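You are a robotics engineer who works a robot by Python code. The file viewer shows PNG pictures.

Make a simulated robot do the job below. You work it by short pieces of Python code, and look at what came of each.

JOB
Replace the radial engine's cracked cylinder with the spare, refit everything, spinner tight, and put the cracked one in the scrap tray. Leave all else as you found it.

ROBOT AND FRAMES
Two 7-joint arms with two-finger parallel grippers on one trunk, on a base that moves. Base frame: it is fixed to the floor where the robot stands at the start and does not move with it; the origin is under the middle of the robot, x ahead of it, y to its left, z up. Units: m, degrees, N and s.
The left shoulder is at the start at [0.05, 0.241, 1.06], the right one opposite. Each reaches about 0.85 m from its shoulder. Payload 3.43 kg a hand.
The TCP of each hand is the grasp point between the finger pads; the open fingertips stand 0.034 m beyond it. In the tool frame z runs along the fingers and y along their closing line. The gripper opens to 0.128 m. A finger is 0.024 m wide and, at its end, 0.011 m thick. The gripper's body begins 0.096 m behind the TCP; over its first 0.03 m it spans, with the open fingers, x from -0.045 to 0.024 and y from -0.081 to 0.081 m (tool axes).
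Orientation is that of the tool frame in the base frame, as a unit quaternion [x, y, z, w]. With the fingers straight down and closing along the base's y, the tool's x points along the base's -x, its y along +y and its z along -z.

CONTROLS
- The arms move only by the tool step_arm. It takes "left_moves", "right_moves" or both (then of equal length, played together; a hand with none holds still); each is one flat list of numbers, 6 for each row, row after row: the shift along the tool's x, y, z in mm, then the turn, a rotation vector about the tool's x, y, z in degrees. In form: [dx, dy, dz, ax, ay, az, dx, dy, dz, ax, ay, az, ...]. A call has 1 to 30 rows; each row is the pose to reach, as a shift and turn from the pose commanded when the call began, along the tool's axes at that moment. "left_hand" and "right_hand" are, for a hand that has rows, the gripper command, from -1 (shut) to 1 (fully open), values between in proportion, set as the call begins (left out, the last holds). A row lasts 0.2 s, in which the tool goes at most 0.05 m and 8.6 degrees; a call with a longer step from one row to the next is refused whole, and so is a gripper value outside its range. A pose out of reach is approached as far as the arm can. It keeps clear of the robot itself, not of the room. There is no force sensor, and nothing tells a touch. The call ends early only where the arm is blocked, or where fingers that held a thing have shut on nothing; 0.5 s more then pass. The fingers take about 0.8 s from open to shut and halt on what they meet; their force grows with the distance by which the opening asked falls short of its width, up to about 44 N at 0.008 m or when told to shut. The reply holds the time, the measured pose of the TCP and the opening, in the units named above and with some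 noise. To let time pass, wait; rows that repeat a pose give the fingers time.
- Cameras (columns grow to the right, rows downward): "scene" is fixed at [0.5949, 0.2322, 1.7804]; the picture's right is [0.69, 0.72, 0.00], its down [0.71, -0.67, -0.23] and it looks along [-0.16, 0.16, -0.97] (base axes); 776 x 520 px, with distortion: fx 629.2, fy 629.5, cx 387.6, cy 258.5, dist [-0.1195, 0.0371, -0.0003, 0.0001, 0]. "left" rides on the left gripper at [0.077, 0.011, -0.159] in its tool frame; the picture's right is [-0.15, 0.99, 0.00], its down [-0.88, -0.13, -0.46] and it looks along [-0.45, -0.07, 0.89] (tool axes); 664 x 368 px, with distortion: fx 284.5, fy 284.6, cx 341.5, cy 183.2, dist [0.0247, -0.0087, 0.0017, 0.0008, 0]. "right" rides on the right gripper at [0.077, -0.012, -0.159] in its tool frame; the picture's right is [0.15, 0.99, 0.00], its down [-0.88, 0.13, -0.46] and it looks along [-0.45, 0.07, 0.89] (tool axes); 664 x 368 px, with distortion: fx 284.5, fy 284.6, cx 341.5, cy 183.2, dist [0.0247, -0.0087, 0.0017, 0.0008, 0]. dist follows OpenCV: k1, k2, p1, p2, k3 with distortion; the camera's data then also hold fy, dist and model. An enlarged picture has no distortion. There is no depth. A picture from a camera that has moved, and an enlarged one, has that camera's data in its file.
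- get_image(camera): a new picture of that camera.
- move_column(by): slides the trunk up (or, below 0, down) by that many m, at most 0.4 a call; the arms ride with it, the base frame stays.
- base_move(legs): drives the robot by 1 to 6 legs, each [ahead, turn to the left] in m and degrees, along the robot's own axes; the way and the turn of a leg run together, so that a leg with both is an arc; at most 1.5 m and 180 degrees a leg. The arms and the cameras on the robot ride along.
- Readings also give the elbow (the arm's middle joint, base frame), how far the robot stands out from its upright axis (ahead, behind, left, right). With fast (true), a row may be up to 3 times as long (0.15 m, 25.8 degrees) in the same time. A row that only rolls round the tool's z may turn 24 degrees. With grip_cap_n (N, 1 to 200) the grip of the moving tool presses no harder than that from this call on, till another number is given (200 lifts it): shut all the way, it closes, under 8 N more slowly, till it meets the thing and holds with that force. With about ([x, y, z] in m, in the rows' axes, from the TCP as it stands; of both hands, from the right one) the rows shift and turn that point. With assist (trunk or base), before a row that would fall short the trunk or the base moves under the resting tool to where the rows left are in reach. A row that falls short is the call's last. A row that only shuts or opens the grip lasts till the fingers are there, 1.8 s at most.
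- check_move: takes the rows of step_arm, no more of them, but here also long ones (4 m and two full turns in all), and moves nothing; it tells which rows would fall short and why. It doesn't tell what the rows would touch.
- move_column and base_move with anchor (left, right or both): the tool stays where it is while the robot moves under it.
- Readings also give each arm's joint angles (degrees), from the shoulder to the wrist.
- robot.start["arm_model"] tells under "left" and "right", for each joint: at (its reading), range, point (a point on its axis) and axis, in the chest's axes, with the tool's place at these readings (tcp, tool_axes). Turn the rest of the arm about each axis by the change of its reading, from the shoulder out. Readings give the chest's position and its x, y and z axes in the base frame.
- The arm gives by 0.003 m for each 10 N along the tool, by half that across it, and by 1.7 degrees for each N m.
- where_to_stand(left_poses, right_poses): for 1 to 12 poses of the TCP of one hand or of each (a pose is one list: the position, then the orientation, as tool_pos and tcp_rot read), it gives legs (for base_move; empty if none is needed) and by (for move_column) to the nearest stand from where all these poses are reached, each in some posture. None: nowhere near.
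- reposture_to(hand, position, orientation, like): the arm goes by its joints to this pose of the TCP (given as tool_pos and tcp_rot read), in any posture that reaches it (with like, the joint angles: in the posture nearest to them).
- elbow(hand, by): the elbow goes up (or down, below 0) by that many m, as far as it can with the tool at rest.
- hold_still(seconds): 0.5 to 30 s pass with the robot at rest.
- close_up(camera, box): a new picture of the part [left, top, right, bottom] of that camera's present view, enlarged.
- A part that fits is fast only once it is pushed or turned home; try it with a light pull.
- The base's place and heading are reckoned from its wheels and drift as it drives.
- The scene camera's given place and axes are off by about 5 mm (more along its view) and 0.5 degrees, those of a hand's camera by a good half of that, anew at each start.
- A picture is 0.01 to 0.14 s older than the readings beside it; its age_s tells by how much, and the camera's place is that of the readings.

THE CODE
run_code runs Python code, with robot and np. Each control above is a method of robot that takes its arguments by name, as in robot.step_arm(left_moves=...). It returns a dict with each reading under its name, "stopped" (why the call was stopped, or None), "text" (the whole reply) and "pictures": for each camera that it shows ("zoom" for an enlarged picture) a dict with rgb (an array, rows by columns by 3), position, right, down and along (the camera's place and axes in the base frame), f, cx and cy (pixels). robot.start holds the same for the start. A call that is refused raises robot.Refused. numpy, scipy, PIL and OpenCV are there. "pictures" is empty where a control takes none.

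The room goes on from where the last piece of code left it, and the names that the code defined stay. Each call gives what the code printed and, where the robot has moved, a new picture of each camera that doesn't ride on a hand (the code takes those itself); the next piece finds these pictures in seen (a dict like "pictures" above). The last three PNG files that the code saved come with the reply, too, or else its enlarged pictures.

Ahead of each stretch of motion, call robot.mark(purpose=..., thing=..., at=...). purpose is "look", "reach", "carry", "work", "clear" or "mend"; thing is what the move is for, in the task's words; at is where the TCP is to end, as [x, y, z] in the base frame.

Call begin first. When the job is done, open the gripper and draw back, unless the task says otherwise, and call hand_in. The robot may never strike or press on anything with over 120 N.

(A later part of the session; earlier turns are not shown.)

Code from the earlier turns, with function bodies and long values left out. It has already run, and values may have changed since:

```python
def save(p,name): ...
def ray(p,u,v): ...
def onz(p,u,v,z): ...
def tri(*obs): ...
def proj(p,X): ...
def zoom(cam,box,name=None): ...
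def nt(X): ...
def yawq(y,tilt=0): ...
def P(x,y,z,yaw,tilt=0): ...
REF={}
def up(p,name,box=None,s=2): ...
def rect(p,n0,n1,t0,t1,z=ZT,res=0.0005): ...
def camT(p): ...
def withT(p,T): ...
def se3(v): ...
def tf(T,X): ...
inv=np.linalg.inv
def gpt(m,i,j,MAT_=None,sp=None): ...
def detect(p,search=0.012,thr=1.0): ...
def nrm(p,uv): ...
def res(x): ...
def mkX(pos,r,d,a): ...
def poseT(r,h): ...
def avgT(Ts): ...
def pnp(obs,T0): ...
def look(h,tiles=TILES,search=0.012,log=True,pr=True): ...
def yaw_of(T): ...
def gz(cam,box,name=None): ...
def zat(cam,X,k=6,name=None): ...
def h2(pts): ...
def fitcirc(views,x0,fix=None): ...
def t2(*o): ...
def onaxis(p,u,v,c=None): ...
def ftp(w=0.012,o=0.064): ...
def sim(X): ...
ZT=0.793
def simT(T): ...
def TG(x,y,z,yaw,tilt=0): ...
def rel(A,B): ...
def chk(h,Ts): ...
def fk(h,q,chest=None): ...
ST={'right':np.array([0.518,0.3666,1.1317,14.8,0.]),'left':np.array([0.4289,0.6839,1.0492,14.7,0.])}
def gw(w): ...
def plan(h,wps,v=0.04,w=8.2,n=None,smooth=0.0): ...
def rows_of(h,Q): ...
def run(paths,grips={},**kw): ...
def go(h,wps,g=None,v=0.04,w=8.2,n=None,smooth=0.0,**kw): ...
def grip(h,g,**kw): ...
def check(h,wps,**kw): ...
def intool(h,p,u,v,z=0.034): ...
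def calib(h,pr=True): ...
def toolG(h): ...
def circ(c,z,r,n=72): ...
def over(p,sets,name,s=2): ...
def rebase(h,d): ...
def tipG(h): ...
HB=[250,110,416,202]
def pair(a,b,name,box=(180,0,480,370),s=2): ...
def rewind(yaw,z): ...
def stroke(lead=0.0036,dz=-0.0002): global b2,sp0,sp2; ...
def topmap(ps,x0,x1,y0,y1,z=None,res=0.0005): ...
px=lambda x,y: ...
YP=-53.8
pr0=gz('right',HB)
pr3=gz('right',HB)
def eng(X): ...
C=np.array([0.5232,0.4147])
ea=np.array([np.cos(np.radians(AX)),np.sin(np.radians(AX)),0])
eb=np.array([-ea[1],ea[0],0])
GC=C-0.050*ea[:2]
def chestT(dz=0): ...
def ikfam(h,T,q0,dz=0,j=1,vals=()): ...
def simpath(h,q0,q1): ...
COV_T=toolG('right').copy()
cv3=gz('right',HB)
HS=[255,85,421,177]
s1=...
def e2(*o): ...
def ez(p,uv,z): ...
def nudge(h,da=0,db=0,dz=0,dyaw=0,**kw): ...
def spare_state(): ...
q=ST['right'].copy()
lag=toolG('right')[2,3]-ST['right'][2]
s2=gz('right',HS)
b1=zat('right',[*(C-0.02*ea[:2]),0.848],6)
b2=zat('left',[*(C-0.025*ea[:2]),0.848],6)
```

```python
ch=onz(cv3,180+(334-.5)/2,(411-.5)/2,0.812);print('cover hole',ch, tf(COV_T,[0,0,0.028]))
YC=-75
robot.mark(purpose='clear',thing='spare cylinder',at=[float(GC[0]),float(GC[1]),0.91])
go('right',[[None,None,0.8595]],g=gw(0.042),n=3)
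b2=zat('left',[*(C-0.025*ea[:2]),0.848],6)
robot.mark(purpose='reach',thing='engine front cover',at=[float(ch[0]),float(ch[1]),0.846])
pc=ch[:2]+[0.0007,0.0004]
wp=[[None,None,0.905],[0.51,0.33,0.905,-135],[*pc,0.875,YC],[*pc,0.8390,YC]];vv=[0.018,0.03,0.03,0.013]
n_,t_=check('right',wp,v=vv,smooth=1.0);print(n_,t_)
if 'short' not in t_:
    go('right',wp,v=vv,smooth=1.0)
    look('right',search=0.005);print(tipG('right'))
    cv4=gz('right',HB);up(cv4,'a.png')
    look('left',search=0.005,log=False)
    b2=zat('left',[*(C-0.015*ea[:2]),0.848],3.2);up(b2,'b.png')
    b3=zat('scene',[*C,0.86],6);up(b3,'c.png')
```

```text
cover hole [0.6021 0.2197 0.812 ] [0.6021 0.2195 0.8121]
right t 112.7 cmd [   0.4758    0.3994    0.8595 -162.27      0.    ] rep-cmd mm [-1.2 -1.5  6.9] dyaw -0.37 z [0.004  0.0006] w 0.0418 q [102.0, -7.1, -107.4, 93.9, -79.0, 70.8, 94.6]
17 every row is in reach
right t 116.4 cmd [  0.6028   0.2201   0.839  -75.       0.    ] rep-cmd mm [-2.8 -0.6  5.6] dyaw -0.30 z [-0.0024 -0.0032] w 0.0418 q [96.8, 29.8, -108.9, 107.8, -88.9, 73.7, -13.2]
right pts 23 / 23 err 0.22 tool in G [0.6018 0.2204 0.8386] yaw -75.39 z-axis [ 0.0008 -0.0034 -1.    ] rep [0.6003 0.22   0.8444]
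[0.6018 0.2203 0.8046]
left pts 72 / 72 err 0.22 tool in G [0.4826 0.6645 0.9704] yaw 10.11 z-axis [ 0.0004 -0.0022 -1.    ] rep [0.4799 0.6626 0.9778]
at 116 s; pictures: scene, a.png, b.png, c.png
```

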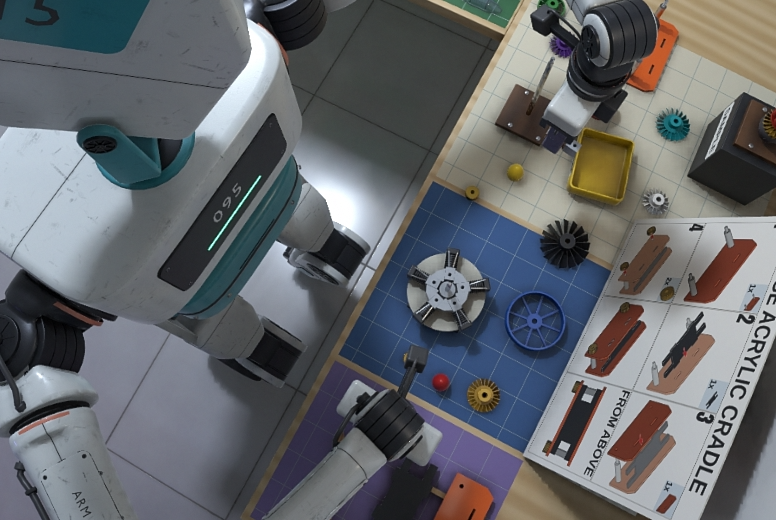

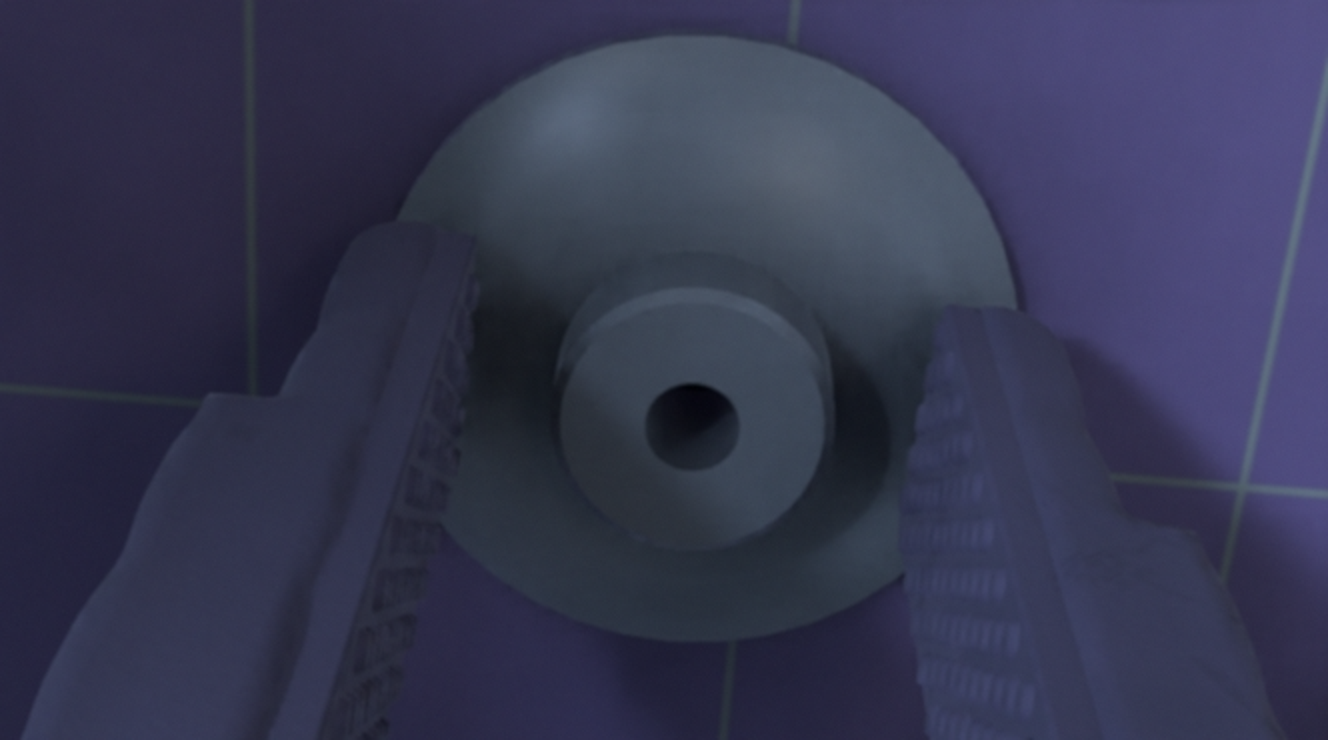

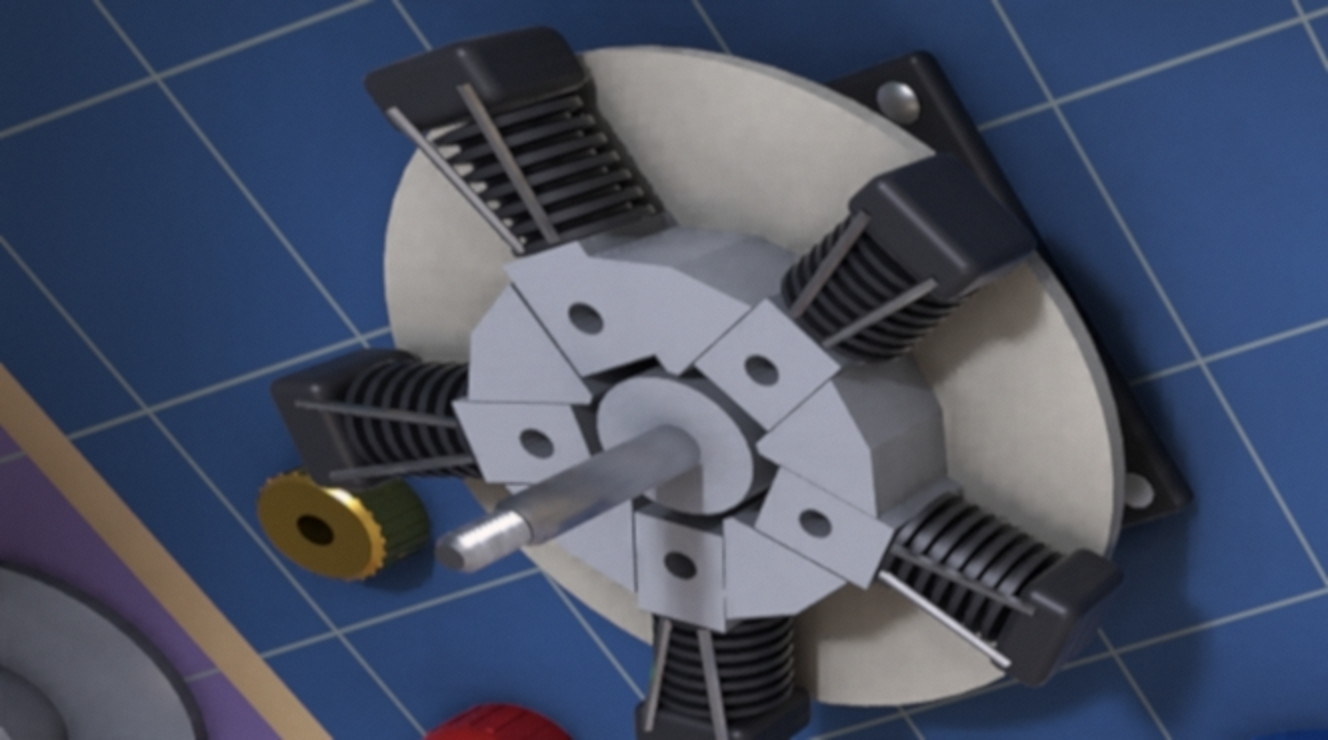

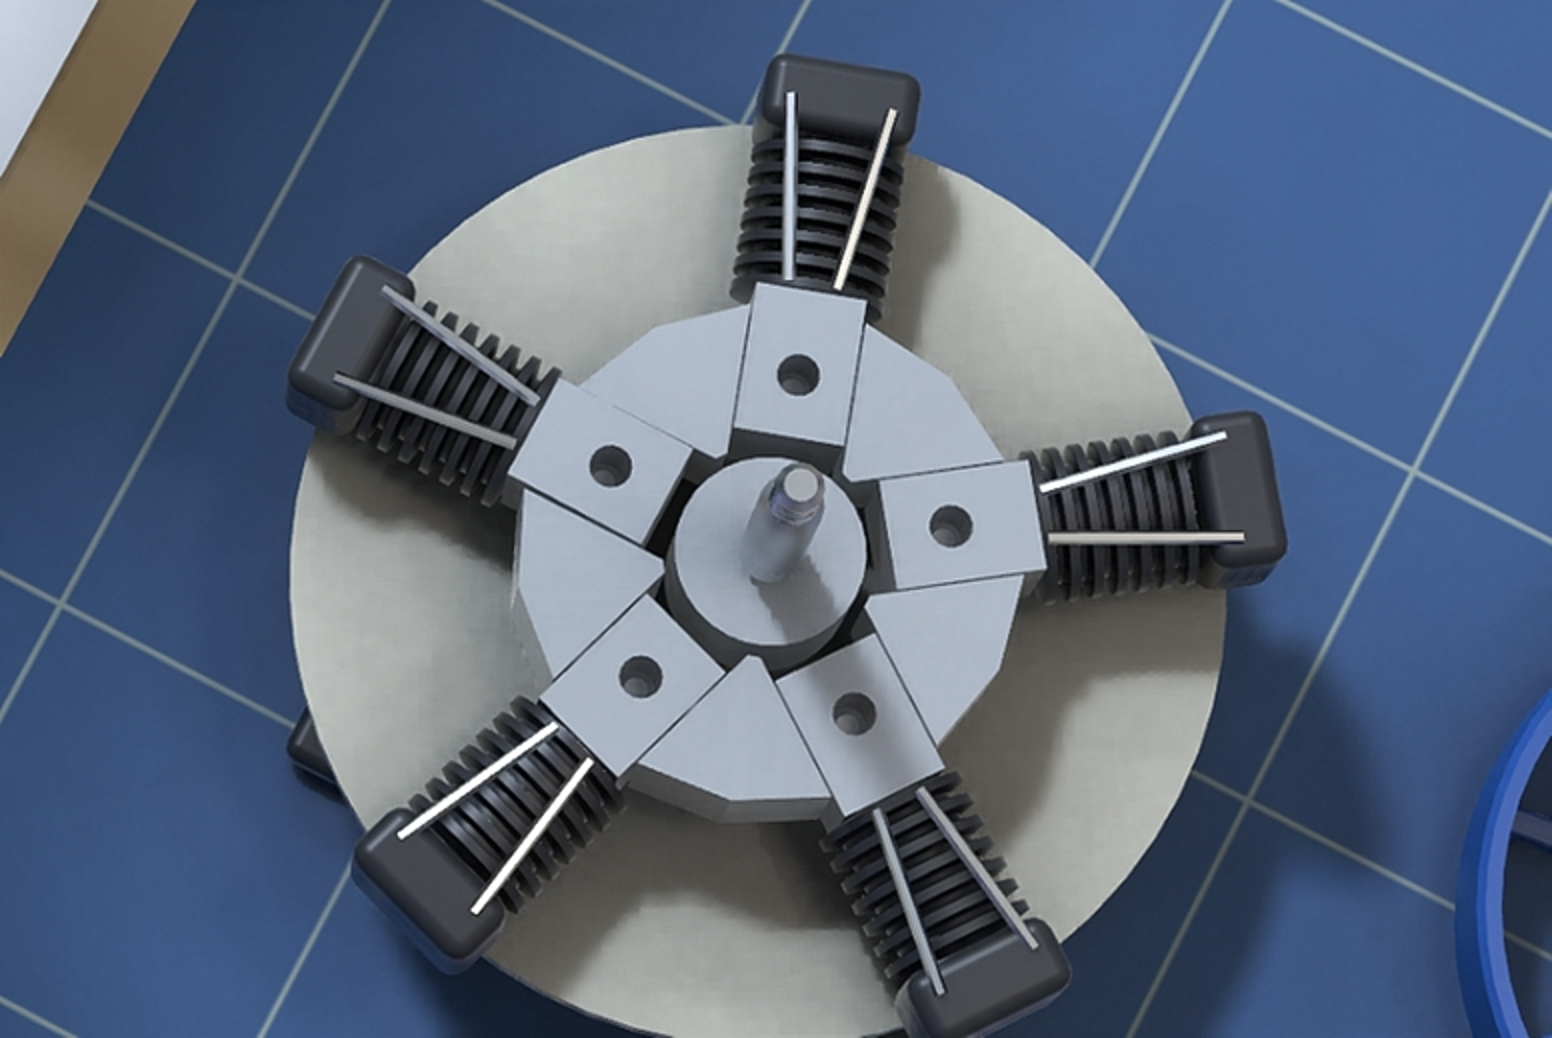

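```python
print(tf(inv(toolG('right')),onz(cv4,*h2([(692,427)])[0],0.812)))
grip('right',-1)
look('right',search=0.005,log=False);T0=toolG('right').copy();cv5=gz('right',HB)
dzc=T0[2,3]-ZT;print(dzc)
robot.mark(purpose='carry',thing='engine front cover',at=[float(C[0]),float(C[1]),0.895])
tg=C-TG(0,0,0,YC)[:2,:2]@[-0.0006,0]-[0.0003,0.0]
zt=0.8871+dzc+0.003
wp=[[None,None,0.865],[0.56,0.33,zt+0.012],[*tg,zt+0.014],[*tg,zt]];vv=[0.015,0.035,0.025,0.006]
go('right',wp,v=vv,smooth=1.0)
look('right',search=0.005)
cv6=gz('right',HB);pair(cv5,cv6,'a.png',box=(180,0,520,370))
b2=zat('left',[*C,0.885],4);up(b2,'b.png')
```

```text
[-0.0008 -0.      0.0266]
right t 117.2 cmd [  0.6028   0.2201   0.839  -75.       0.    ] rep-cmd mm [-3.  -0.6  5.6] dyaw -0.21 z [-0.0024 -0.0032] w 0.0245 q [96.8, 29.8, -108.9, 107.9, -89.0, 73.7, -13.2]
right pts 26 / 26 err 0.21 tool in G [0.6015 0.2204 0.8385] yaw -75.38 z-axis [ 0.001  -0.0034 -1.    ] rep [0.6002 0.22   0.8444]
0.04551126040748199
right t 120.1 cmd [  0.5227   0.4153   0.9356 -75.       0.    ] rep-cmd mm [-1.4 -1.   6. ] dyaw -0.30 z [0.0009 0.0044] w 0.0245 q [103.5, -5.2, -97.6, 83.6, -75.5, 82.7, -3.1]
right pts 33 / 33 err 0.30 tool in G [0.5233 0.4158 0.9349] yaw -75.39 z-axis [ 0.0013  0.0062 -1.    ] rep [0.5225 0.4155 0.9428]
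at 120 s; pictures: scene, a.png, b.png
```

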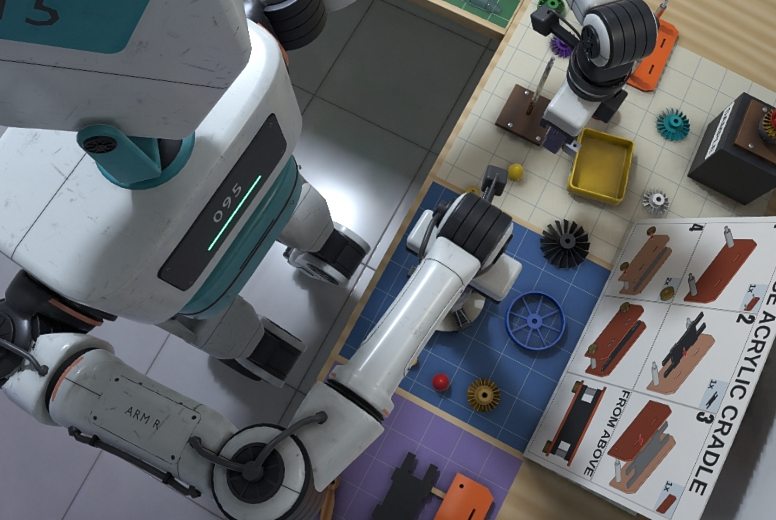

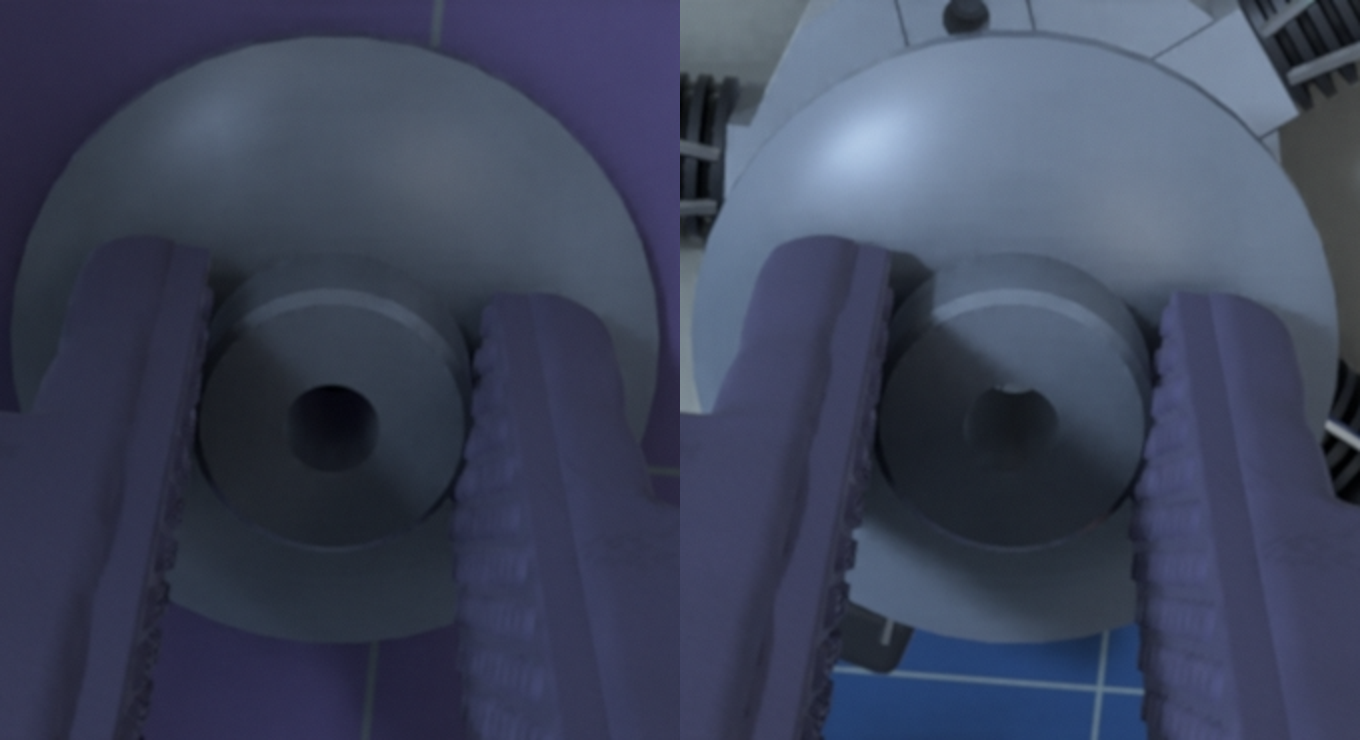

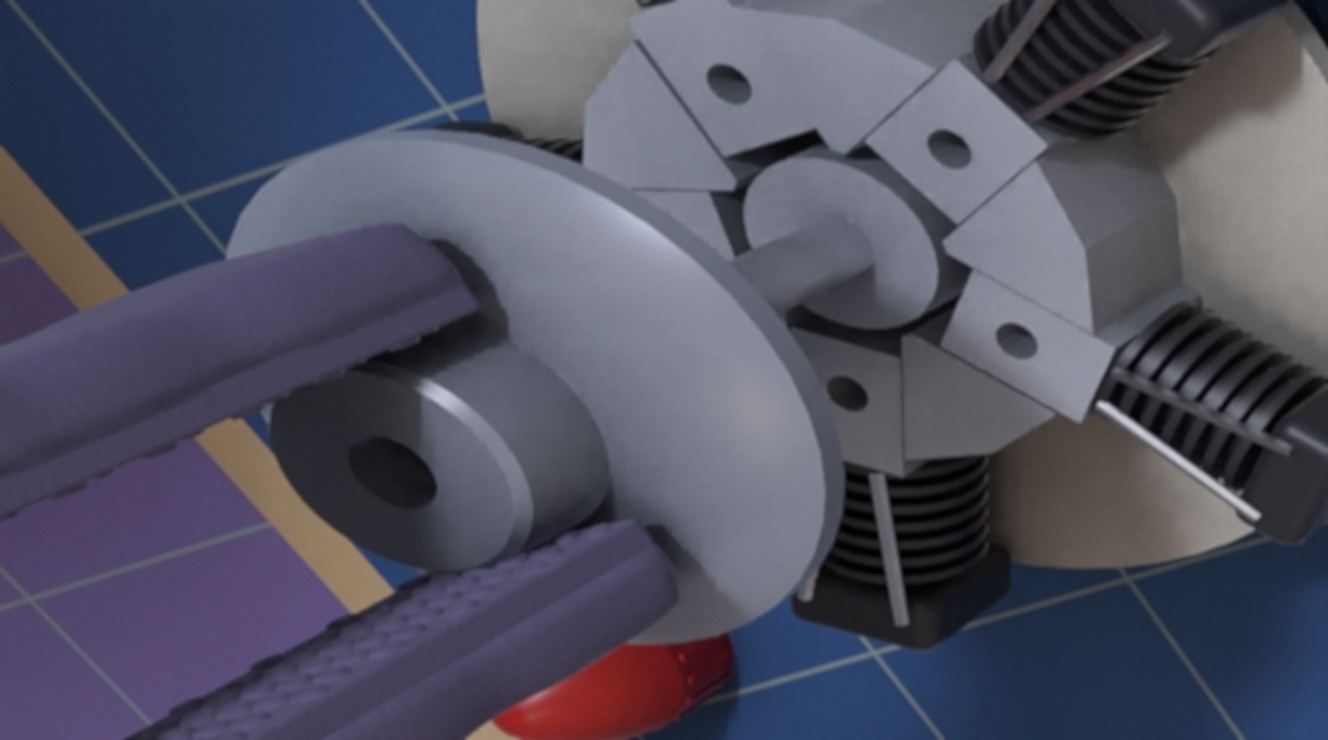

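```python
hu=(180+(333-.5)/2,(428-.5)/2)
Xh,e=tri((cv6,*hu),(b2,*h2([(393,472)])[0]));print('stereo hole',Xh,e,(Xh[:2]-C)*1000)
h0=onz(cv5,*hu,0.812);BORE=tf(inv(T0),np.array([h0,[h0[0],h0[1],ZT]]))
def bore_state():
    look('right',search=0.005,log=False,pr=False);T=toolG('right');X=tf(T,BORE)-[*C,0]
    print('bore top,bot',np.round(X*1000,2).tolist(),'lag %.2f'%((T[2,3]-ST['right'][2])*1000));return X
X=bore_state()
if np.linalg.norm(X[1,:2])<0.0013:
    robot.mark(purpose='work',thing='engine front cover',at=[float(C[0]),float(C[1]),0.895])
    q=ST['right'].copy();q[:2]-=0.55*X[1,:2]
    go('right',[[q[0],q[1],q[2]-0.002],[q[0],q[1],0.8785+dzc]],v=0.003)
    X=bore_state()
cv7=gz('right',HB);pair(cv6,cv7,'a.png',box=(180,0,520,370))
print('shoulder',onaxis(REF['cover_l'],*h2([(572,436)])[0]))
```

```text
stereo hole [0.5235 0.4154 0.9091] [np.float64(0.1), np.float64(0.1)] [0.3102 0.6667]
bore top,bot [[0.48, 0.42, 908.37], [0.48, 0.6, 889.37]] lag -0.73
right t 121.4 cmd [  0.5225   0.415    0.924  -75.       0.    ] rep-cmd mm [-2.2 -1.2  6.5] dyaw -0.21 z [0.0009 0.0044] w 0.0245 q [102.6, -5.1, -98.5, 84.2, -76.4, 81.7, -2.8]
bore top,bot [[-0.0, -0.88, 897.62], [0.0, -0.72, 878.62]] lag 0.12
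shoulder [0.5231 0.4146 0.8753]
at 121 s; pictures: scene, a.png
```

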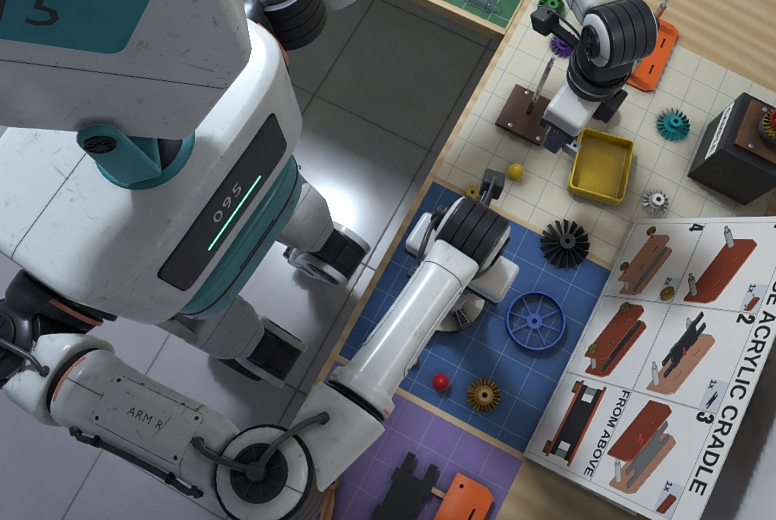

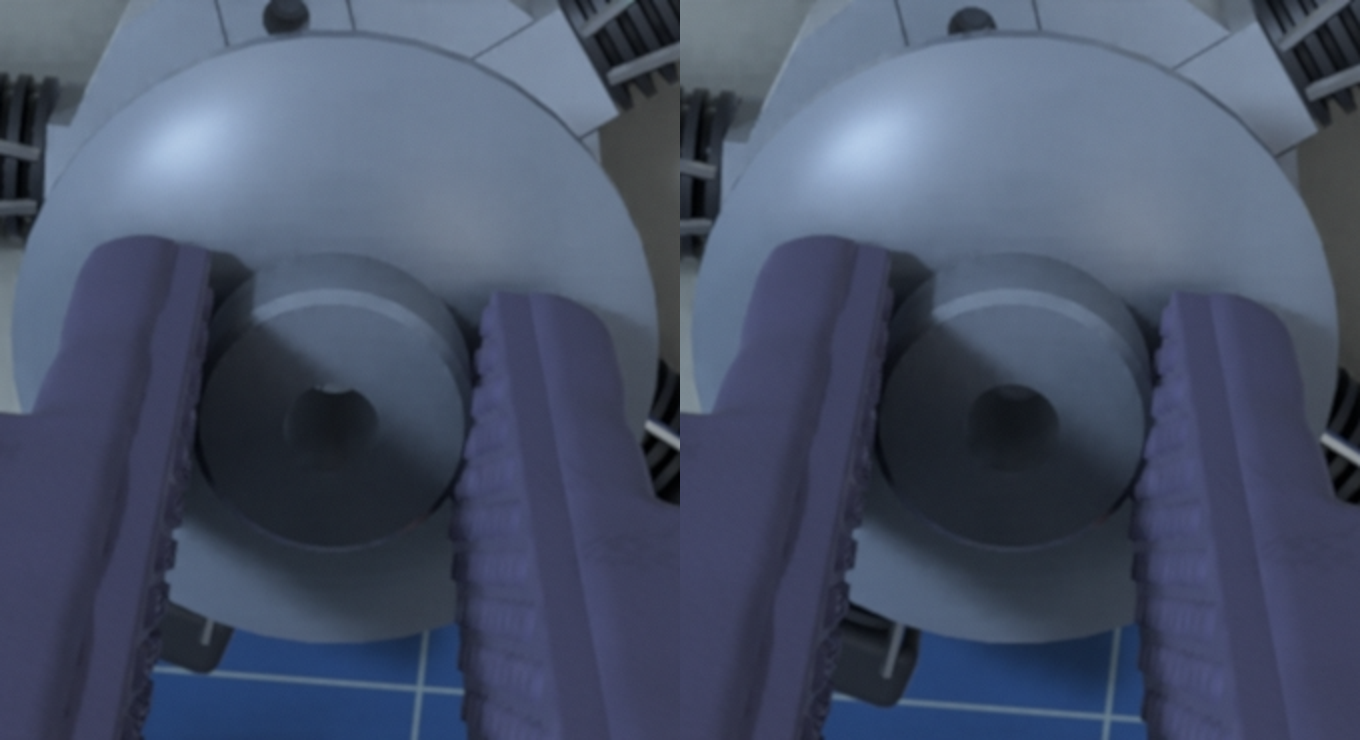

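```python
q=ST['right'].copy();q[1]+=0.0003
go('right',[[q[0],q[1],q[2]-0.001],[q[0],q[1],0.8715+dzc]],v=0.002)
X=bore_state()
if X[1,2]<0.8732:
    go('right',[[None,None,0.848+dzc],[None,None,0.8423+dzc-0.002]],v=[0.006,0.003])
    X=bore_state()
cv8=gz('right',HB);pair(cv7,cv8,'a.png',box=(180,0,520,370))
b2=zat('left',[*C,0.86],4);up(b2,'b.png')
```

```text
right t 122.7 cmd [  0.5225   0.4153   0.917  -75.       0.    ] rep-cmd mm [-0.5 -1.3  6. ] dyaw -0.21 z [0.0009 0.0044] w 0.0245 q [101.9, -5.3, -99.0, 84.1, -77.0, 81.1, -2.8]
bore top,bot [[0.45, -0.23, 890.65], [0.45, -0.05, 871.65]] lag 0.15
right t 124.7 cmd [  0.5225   0.4153   0.8858 -75.       0.    ] rep-cmd mm [-2.5 -0.7 10.5] dyaw -0.30 z [-0.0028 -0.0004] w 0.0245 q [99.3, -6.0, -101.5, 83.8, -79.2, 78.9, -2.4]
bore top,bot [[-0.14, -0.49, 862.03], [-0.13, -0.41, 843.03]] lag 2.73
at 125 s; pictures: scene, a.png, b.png
```

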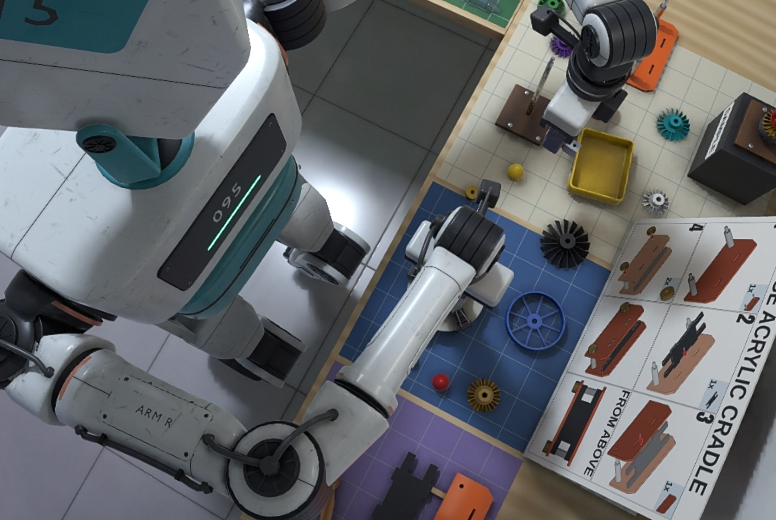

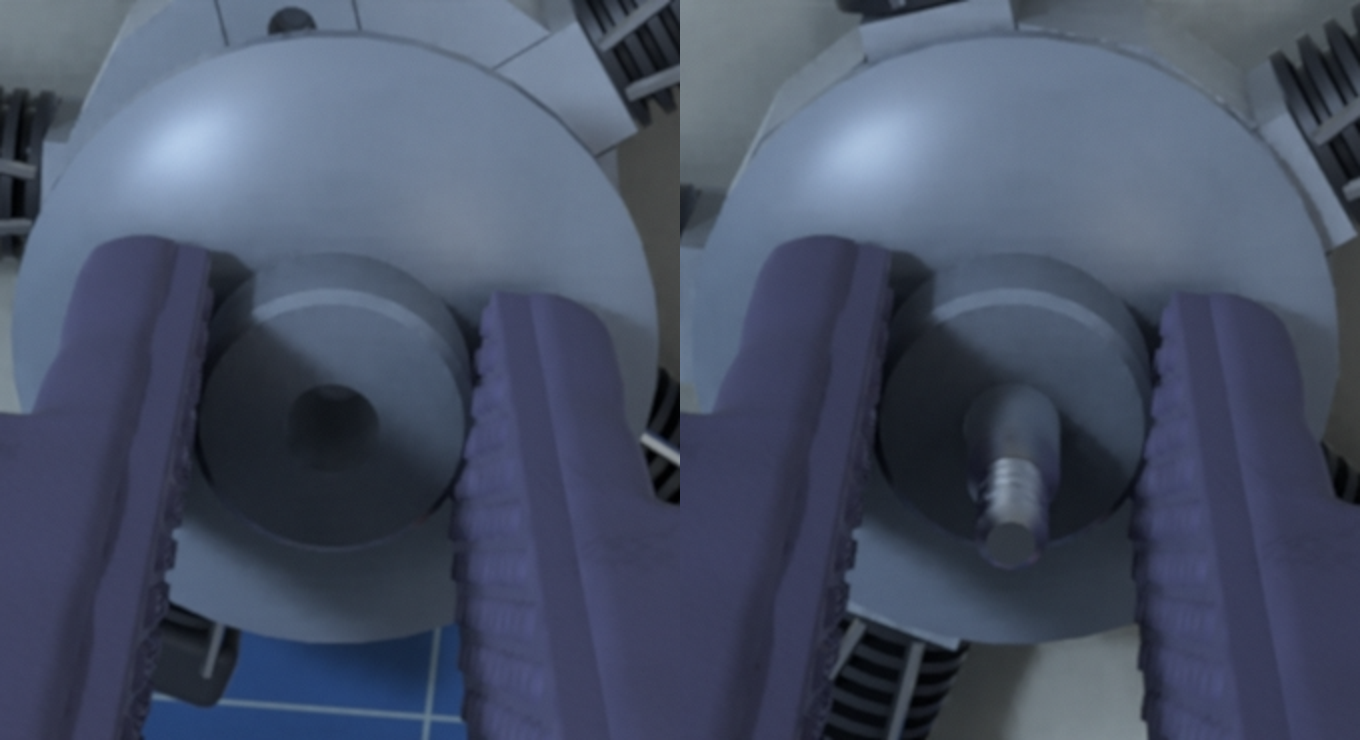

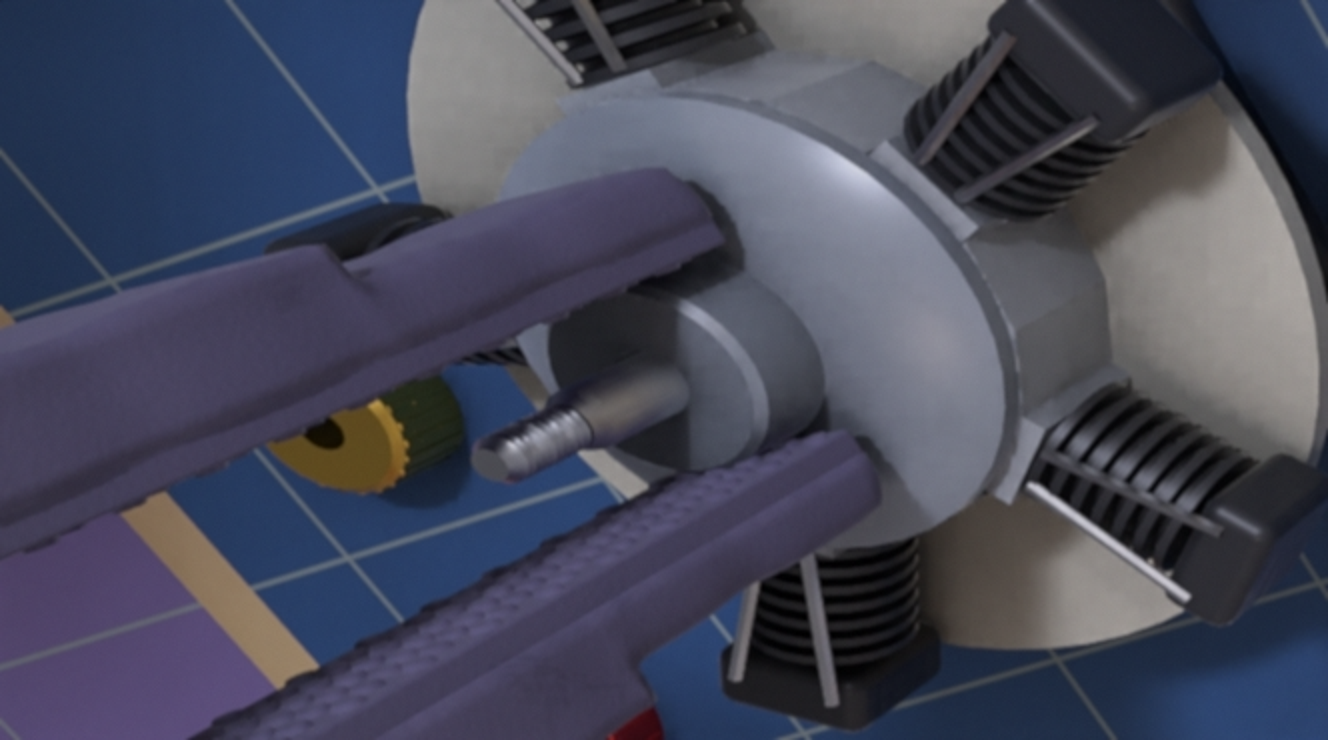

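```python
ph=onz(pr3,180+(337-.5)/2,(432-.5)/2,0.8075);print('prop hole',ph)
robot.mark(purpose='clear',thing='engine front cover',at=[float(C[0]),float(C[1]),0.945])
go('right',[[None,None,0.8885]],g=gw(0.042),n=3)
robot.mark(purpose='reach',thing='propeller',at=[float(ph[0]),float(ph[1]),0.836])
pc=ph[:2]+[0.0011,0.0010]
wp=[[None,None,0.942],[0.55,0.32,0.94,-68],[*pc,0.868,YP],[*pc,0.8295,YP]];vv=[0.02,0.035,0.04,0.013]
n_,t_=check('right',wp,v=vv,smooth=1.0);print(n_,t_)
if 'short' not in t_:
    go('right',wp,v=vv,smooth=1.0)
    look('right',search=0.005);print(tipG('right'))
    pr4=gz('right',HB);up(pr4,'a.png')
    b2=zat('left',[*C,0.86],4);up(b2,'b.png')
    b3=zat('scene',[*C,0.86],6);pair(REF['cover_s'],b3,'c.png',box=(230,110,550,430))
```

```text
prop hole [0.6086 0.0966 0.8075]
right t 126.1 cmd [  0.5225   0.4153   0.8885 -75.       0.    ] rep-cmd mm [-2. -1.  6.] dyaw -0.30 z [-0.0028 -0.0004] w 0.0416 q [99.3, -6.0, -101.4, 83.6, -79.2, 78.9, -2.5]
16 every row is in reach
right t 129.7 cmd [  0.6097   0.0976   0.8295 -53.8      0.    ] rep-cmd mm [-2.3 -0.9  6.5] dyaw -0.30 z [-0.0045  0.    ] w 0.0416 q [95.8, 53.5, -110.3, 118.6, -94.2, 74.8, -46.2]
right pts 23 / 23 err 0.17 tool in G [0.6093 0.0972 0.8295] yaw -54.26 z-axis [-0.0034  0.0009 -1.    ] rep [0.6093 0.0967 0.8371]
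[0.6092 0.0973 0.7955]
at 130 s; pictures: scene, a.png, b.png, c.png
```

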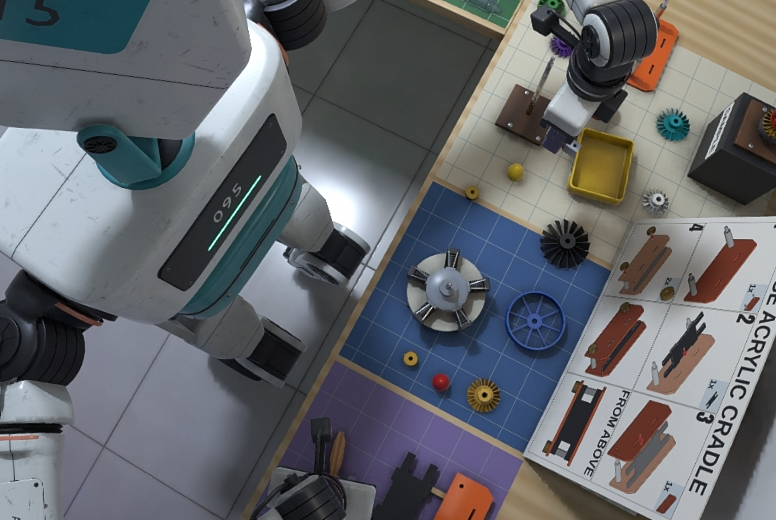

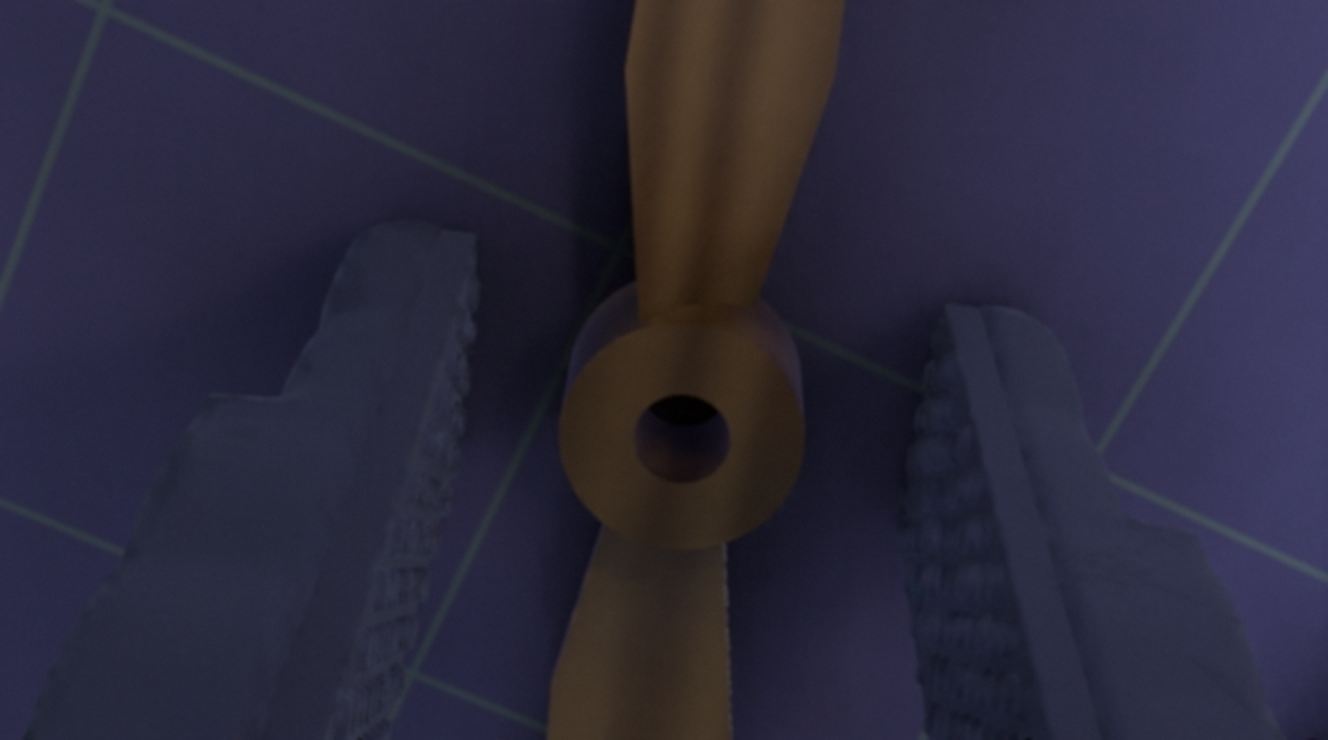

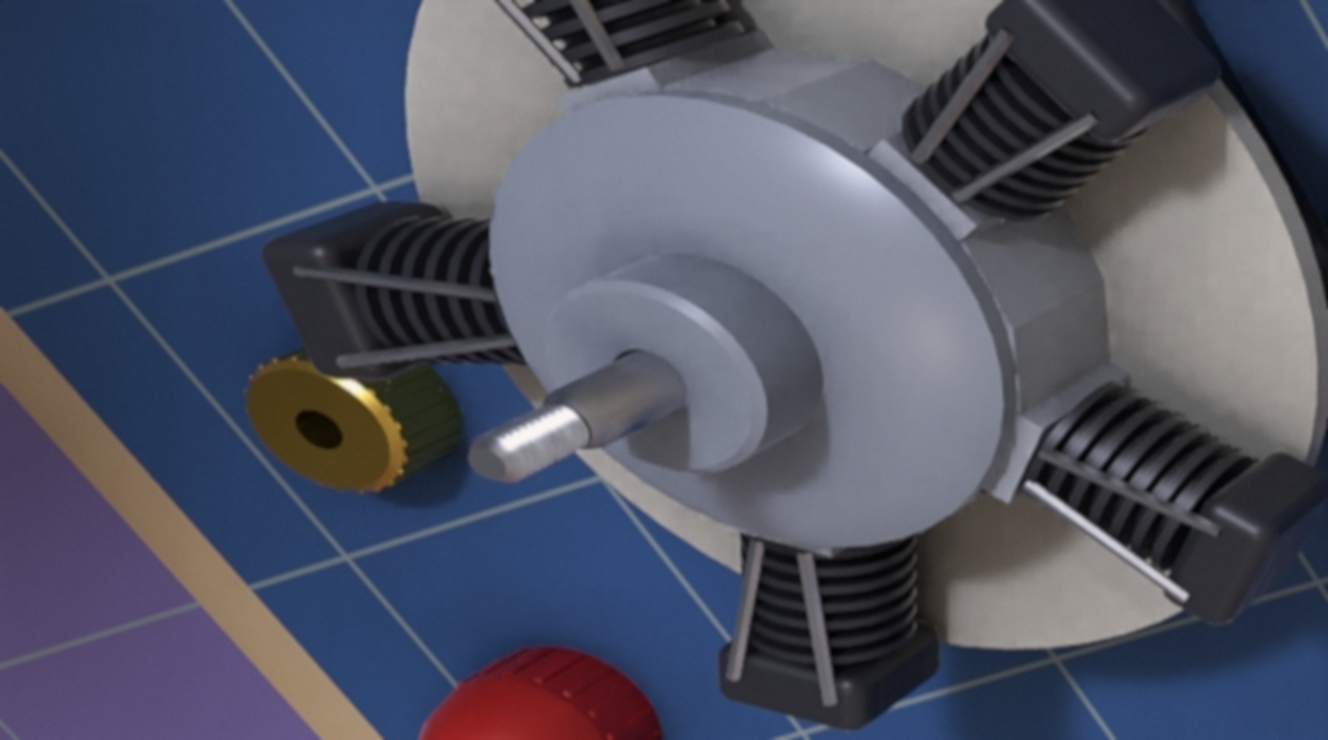

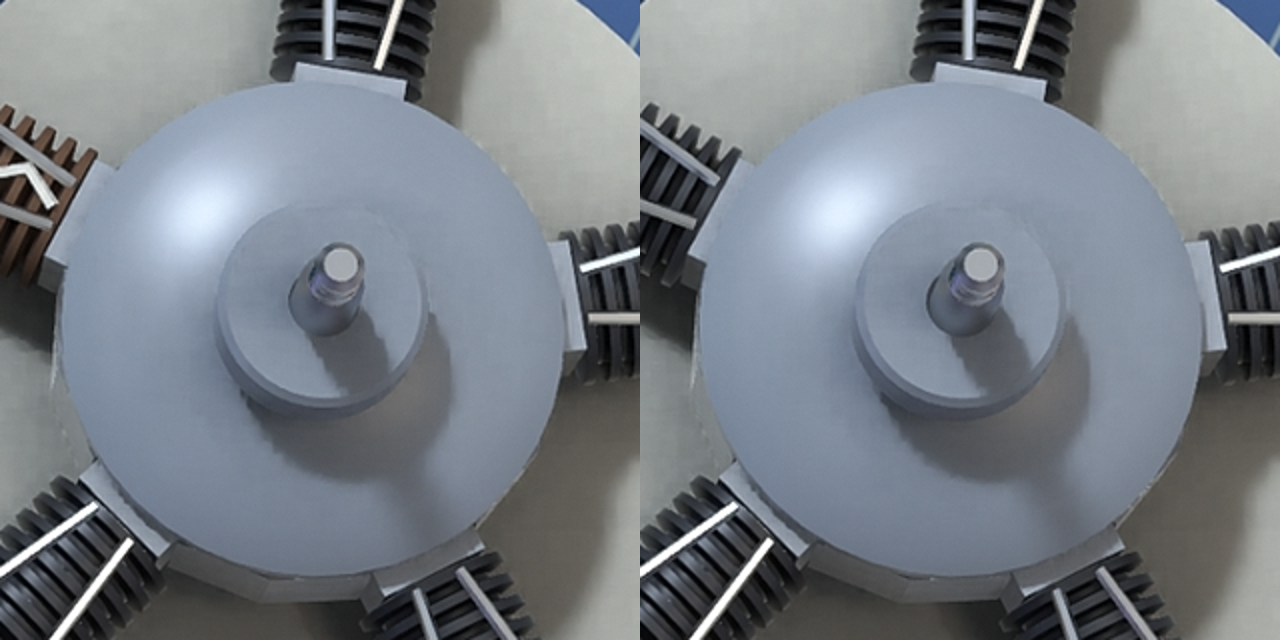

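```python
grip('right',-1)
look('right',search=0.005,log=False);T0=toolG('right').copy();pr5=gz('right',HB)
dzp=T0[2,3]-ZT;print(dzp)
robot.mark(purpose='carry',thing='propeller',at=[float(C[0]),float(C[1]),0.905])
tg=C-[0.0004,-0.0001]
zt=0.8871+dzp+0.003
wp=[[None,None,0.868],[0.55,0.32,zt+0.012],[*tg,zt+0.014],[*tg,zt]];vv=[0.018,0.035,0.025,0.006]
go('right',wp,v=vv,smooth=1.0)
look('right',search=0.005)
pr6=gz('right',HB);pair(pr5,pr6,'a.png',box=(180,0,520,370))
b2=zat('left',[*C,0.885],4);up(b2,'b.png')
```

```text
right t 130.7 cmd [  0.6097   0.0976   0.8295 -53.8      0.    ] rep-cmd mm [-2.4 -0.7  6.8] dyaw -0.30 z [-0.0018  0.0009] w 0.0208 q [97.2, 53.2, -111.8, 118.7, -93.7, 73.9, -46.1]
right pts 21 / 21 err 0.16 tool in G [0.6092 0.0974 0.8298] yaw -54.21 z-axis [-0.0025  0.0026 -1.    ] rep [0.6092 0.0969 0.8374]
0.03681901152198952
right t 134.4 cmd [  0.5228   0.4148   0.9269 -53.8      0.    ] rep-cmd mm [-2.7 -1.2  6.7] dyaw -0.30 z [-0.0036  0.0018] w 0.0208 q [102.0, -5.1, -97.4, 83.6, -76.9, 83.0, -24.1]
right pts 31 / 31 err 0.24 tool in G [0.5235 0.4148 0.9266] yaw -54.19 z-axis [-0.0024  0.0018 -1.    ] rep [0.5229 0.4143 0.9341]
at 134 s; pictures: scene, a.png, b.png
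```

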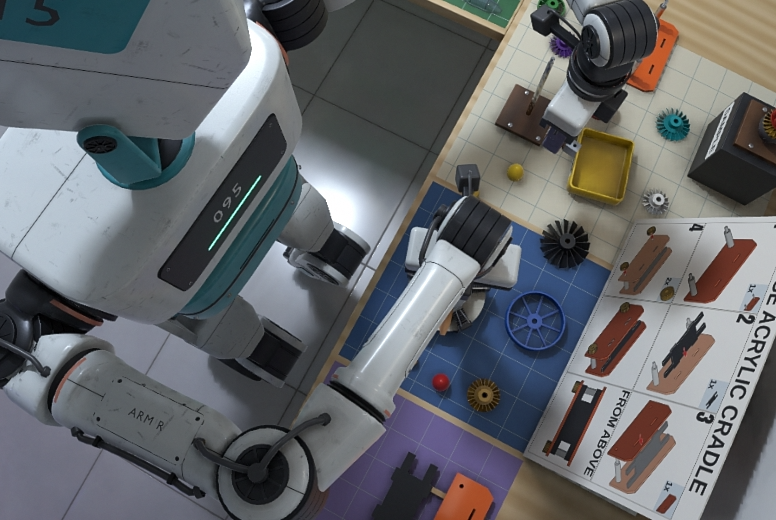

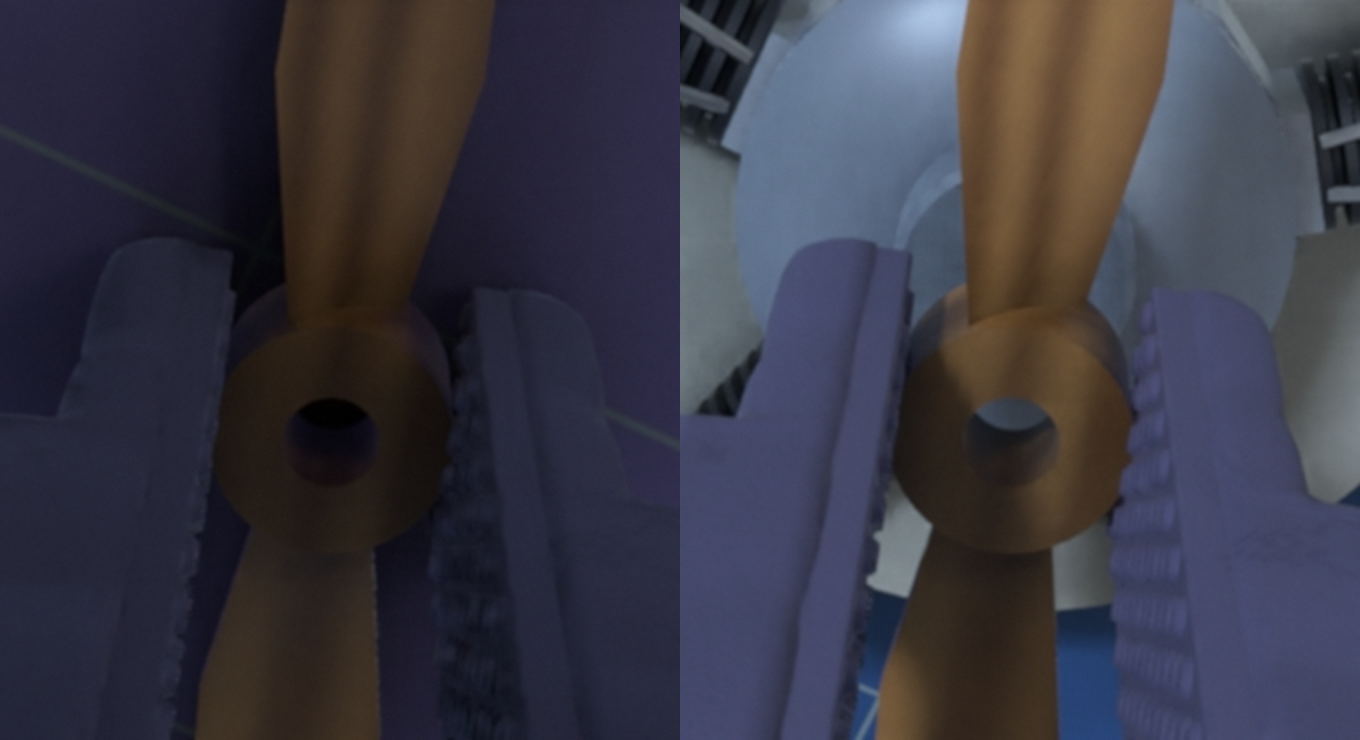

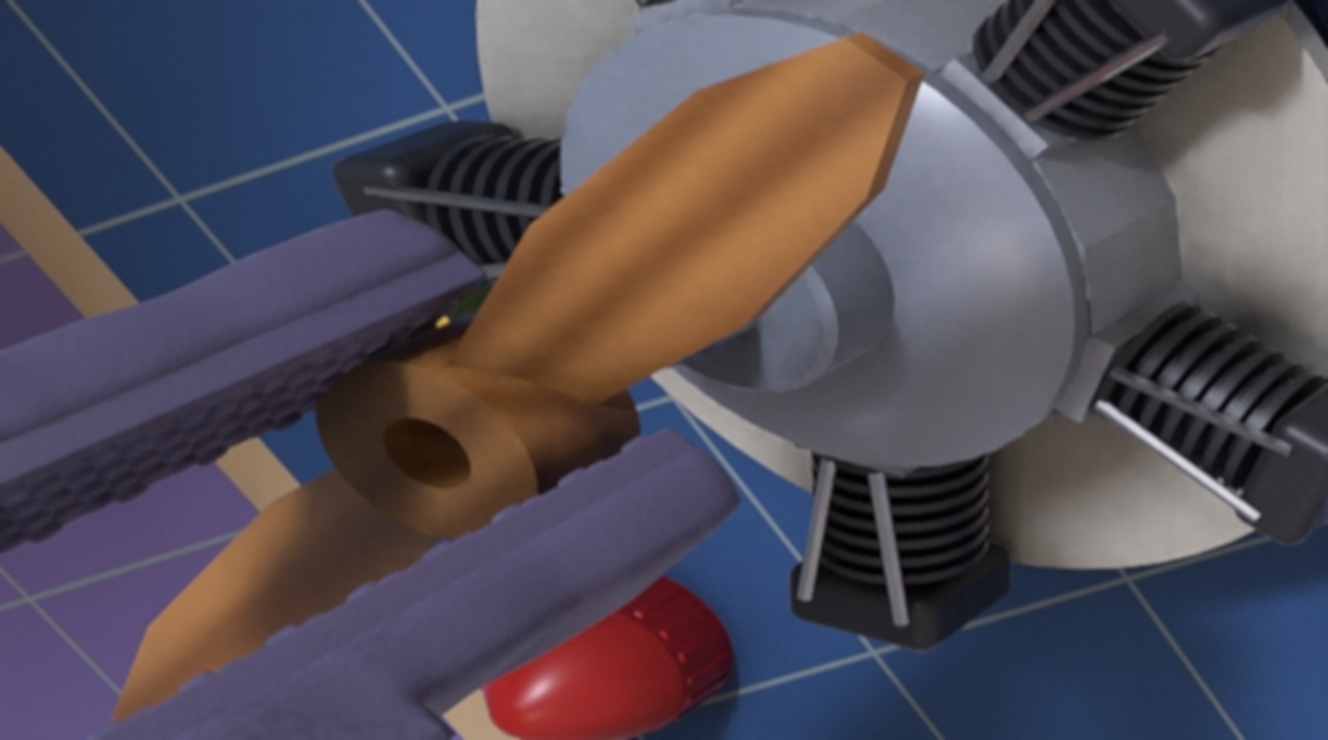

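```python
hu=(180+(332-.5)/2,(442-.5)/2)
Xh,e=tri((pr6,*hu),(b2,*h2([(427,453)])[0]));print('stereo hole',Xh,e,(Xh[:2]-C)*1000)
h0=onz(pr5,*hu,0.808);BORE=tf(inv(T0),np.array([h0,[h0[0],h0[1],ZT]]))
X=bore_state()
er=(X[1,:2]+Xh[:2]-C)/2
if np.linalg.norm(er)<0.0013:
    robot.mark(purpose='work',thing='propeller',at=[float(C[0]),float(C[1]),0.905])
    q=ST['right'].copy();q[:2]-=0.5*er
    go('right',[[q[0],q[1],q[2]-0.002],[q[0],q[1],0.878+dzp],[q[0],q[1],0.8715+dzp]],v=[0.003,0.0035,0.002])
    X=bore_state()
    if X[1,2]<0.8732:
        go('right',[[None,None,0.8617+dzp-0.002]],v=0.0035)
        X=bore_state()
pr7=gz('right',HB);pair(pr0,pr7,'a.png',box=(180,0,520,370))
b2=zat('left',[*C,0.87],4);up(b2,'b.png')
```

```text
stereo hole [0.5237 0.4144 0.9041] [np.float64(0.1), np.float64(0.1)] [ 0.5228 -0.2611]
bore top,bot [[0.4, -0.04, 904.75], [0.4, -0.05, 889.75]] lag -0.35
right t 136.3 cmd [  0.5226   0.4149   0.9083 -53.8      0.    ] rep-cmd mm [-2.7  0.2  7.8] dyaw -0.30 z [-0.0045  0.    ] w 0.0208 q [100.4, -5.4, -98.9, 83.8, -78.4, 81.4, -23.7]
bore top,bot [[-0.33, 0.44, 886.82], [-0.32, 0.43, 871.82]] lag 0.32
right t 137.5 cmd [  0.5226   0.4149   0.8965 -53.8      0.    ] rep-cmd mm [-0.9 -0.9  9.1] dyaw -0.30 z [-0.0018  0.0009] w 0.0208 q [99.5, -5.6, -99.6, 83.7, -79.2, 80.6, -23.7]
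bore top,bot [[-0.06, 0.8, 877.76], [-0.04, 0.8, 862.76]] lag 3.06
at 138 s; pictures: scene, a.png, b.png
```

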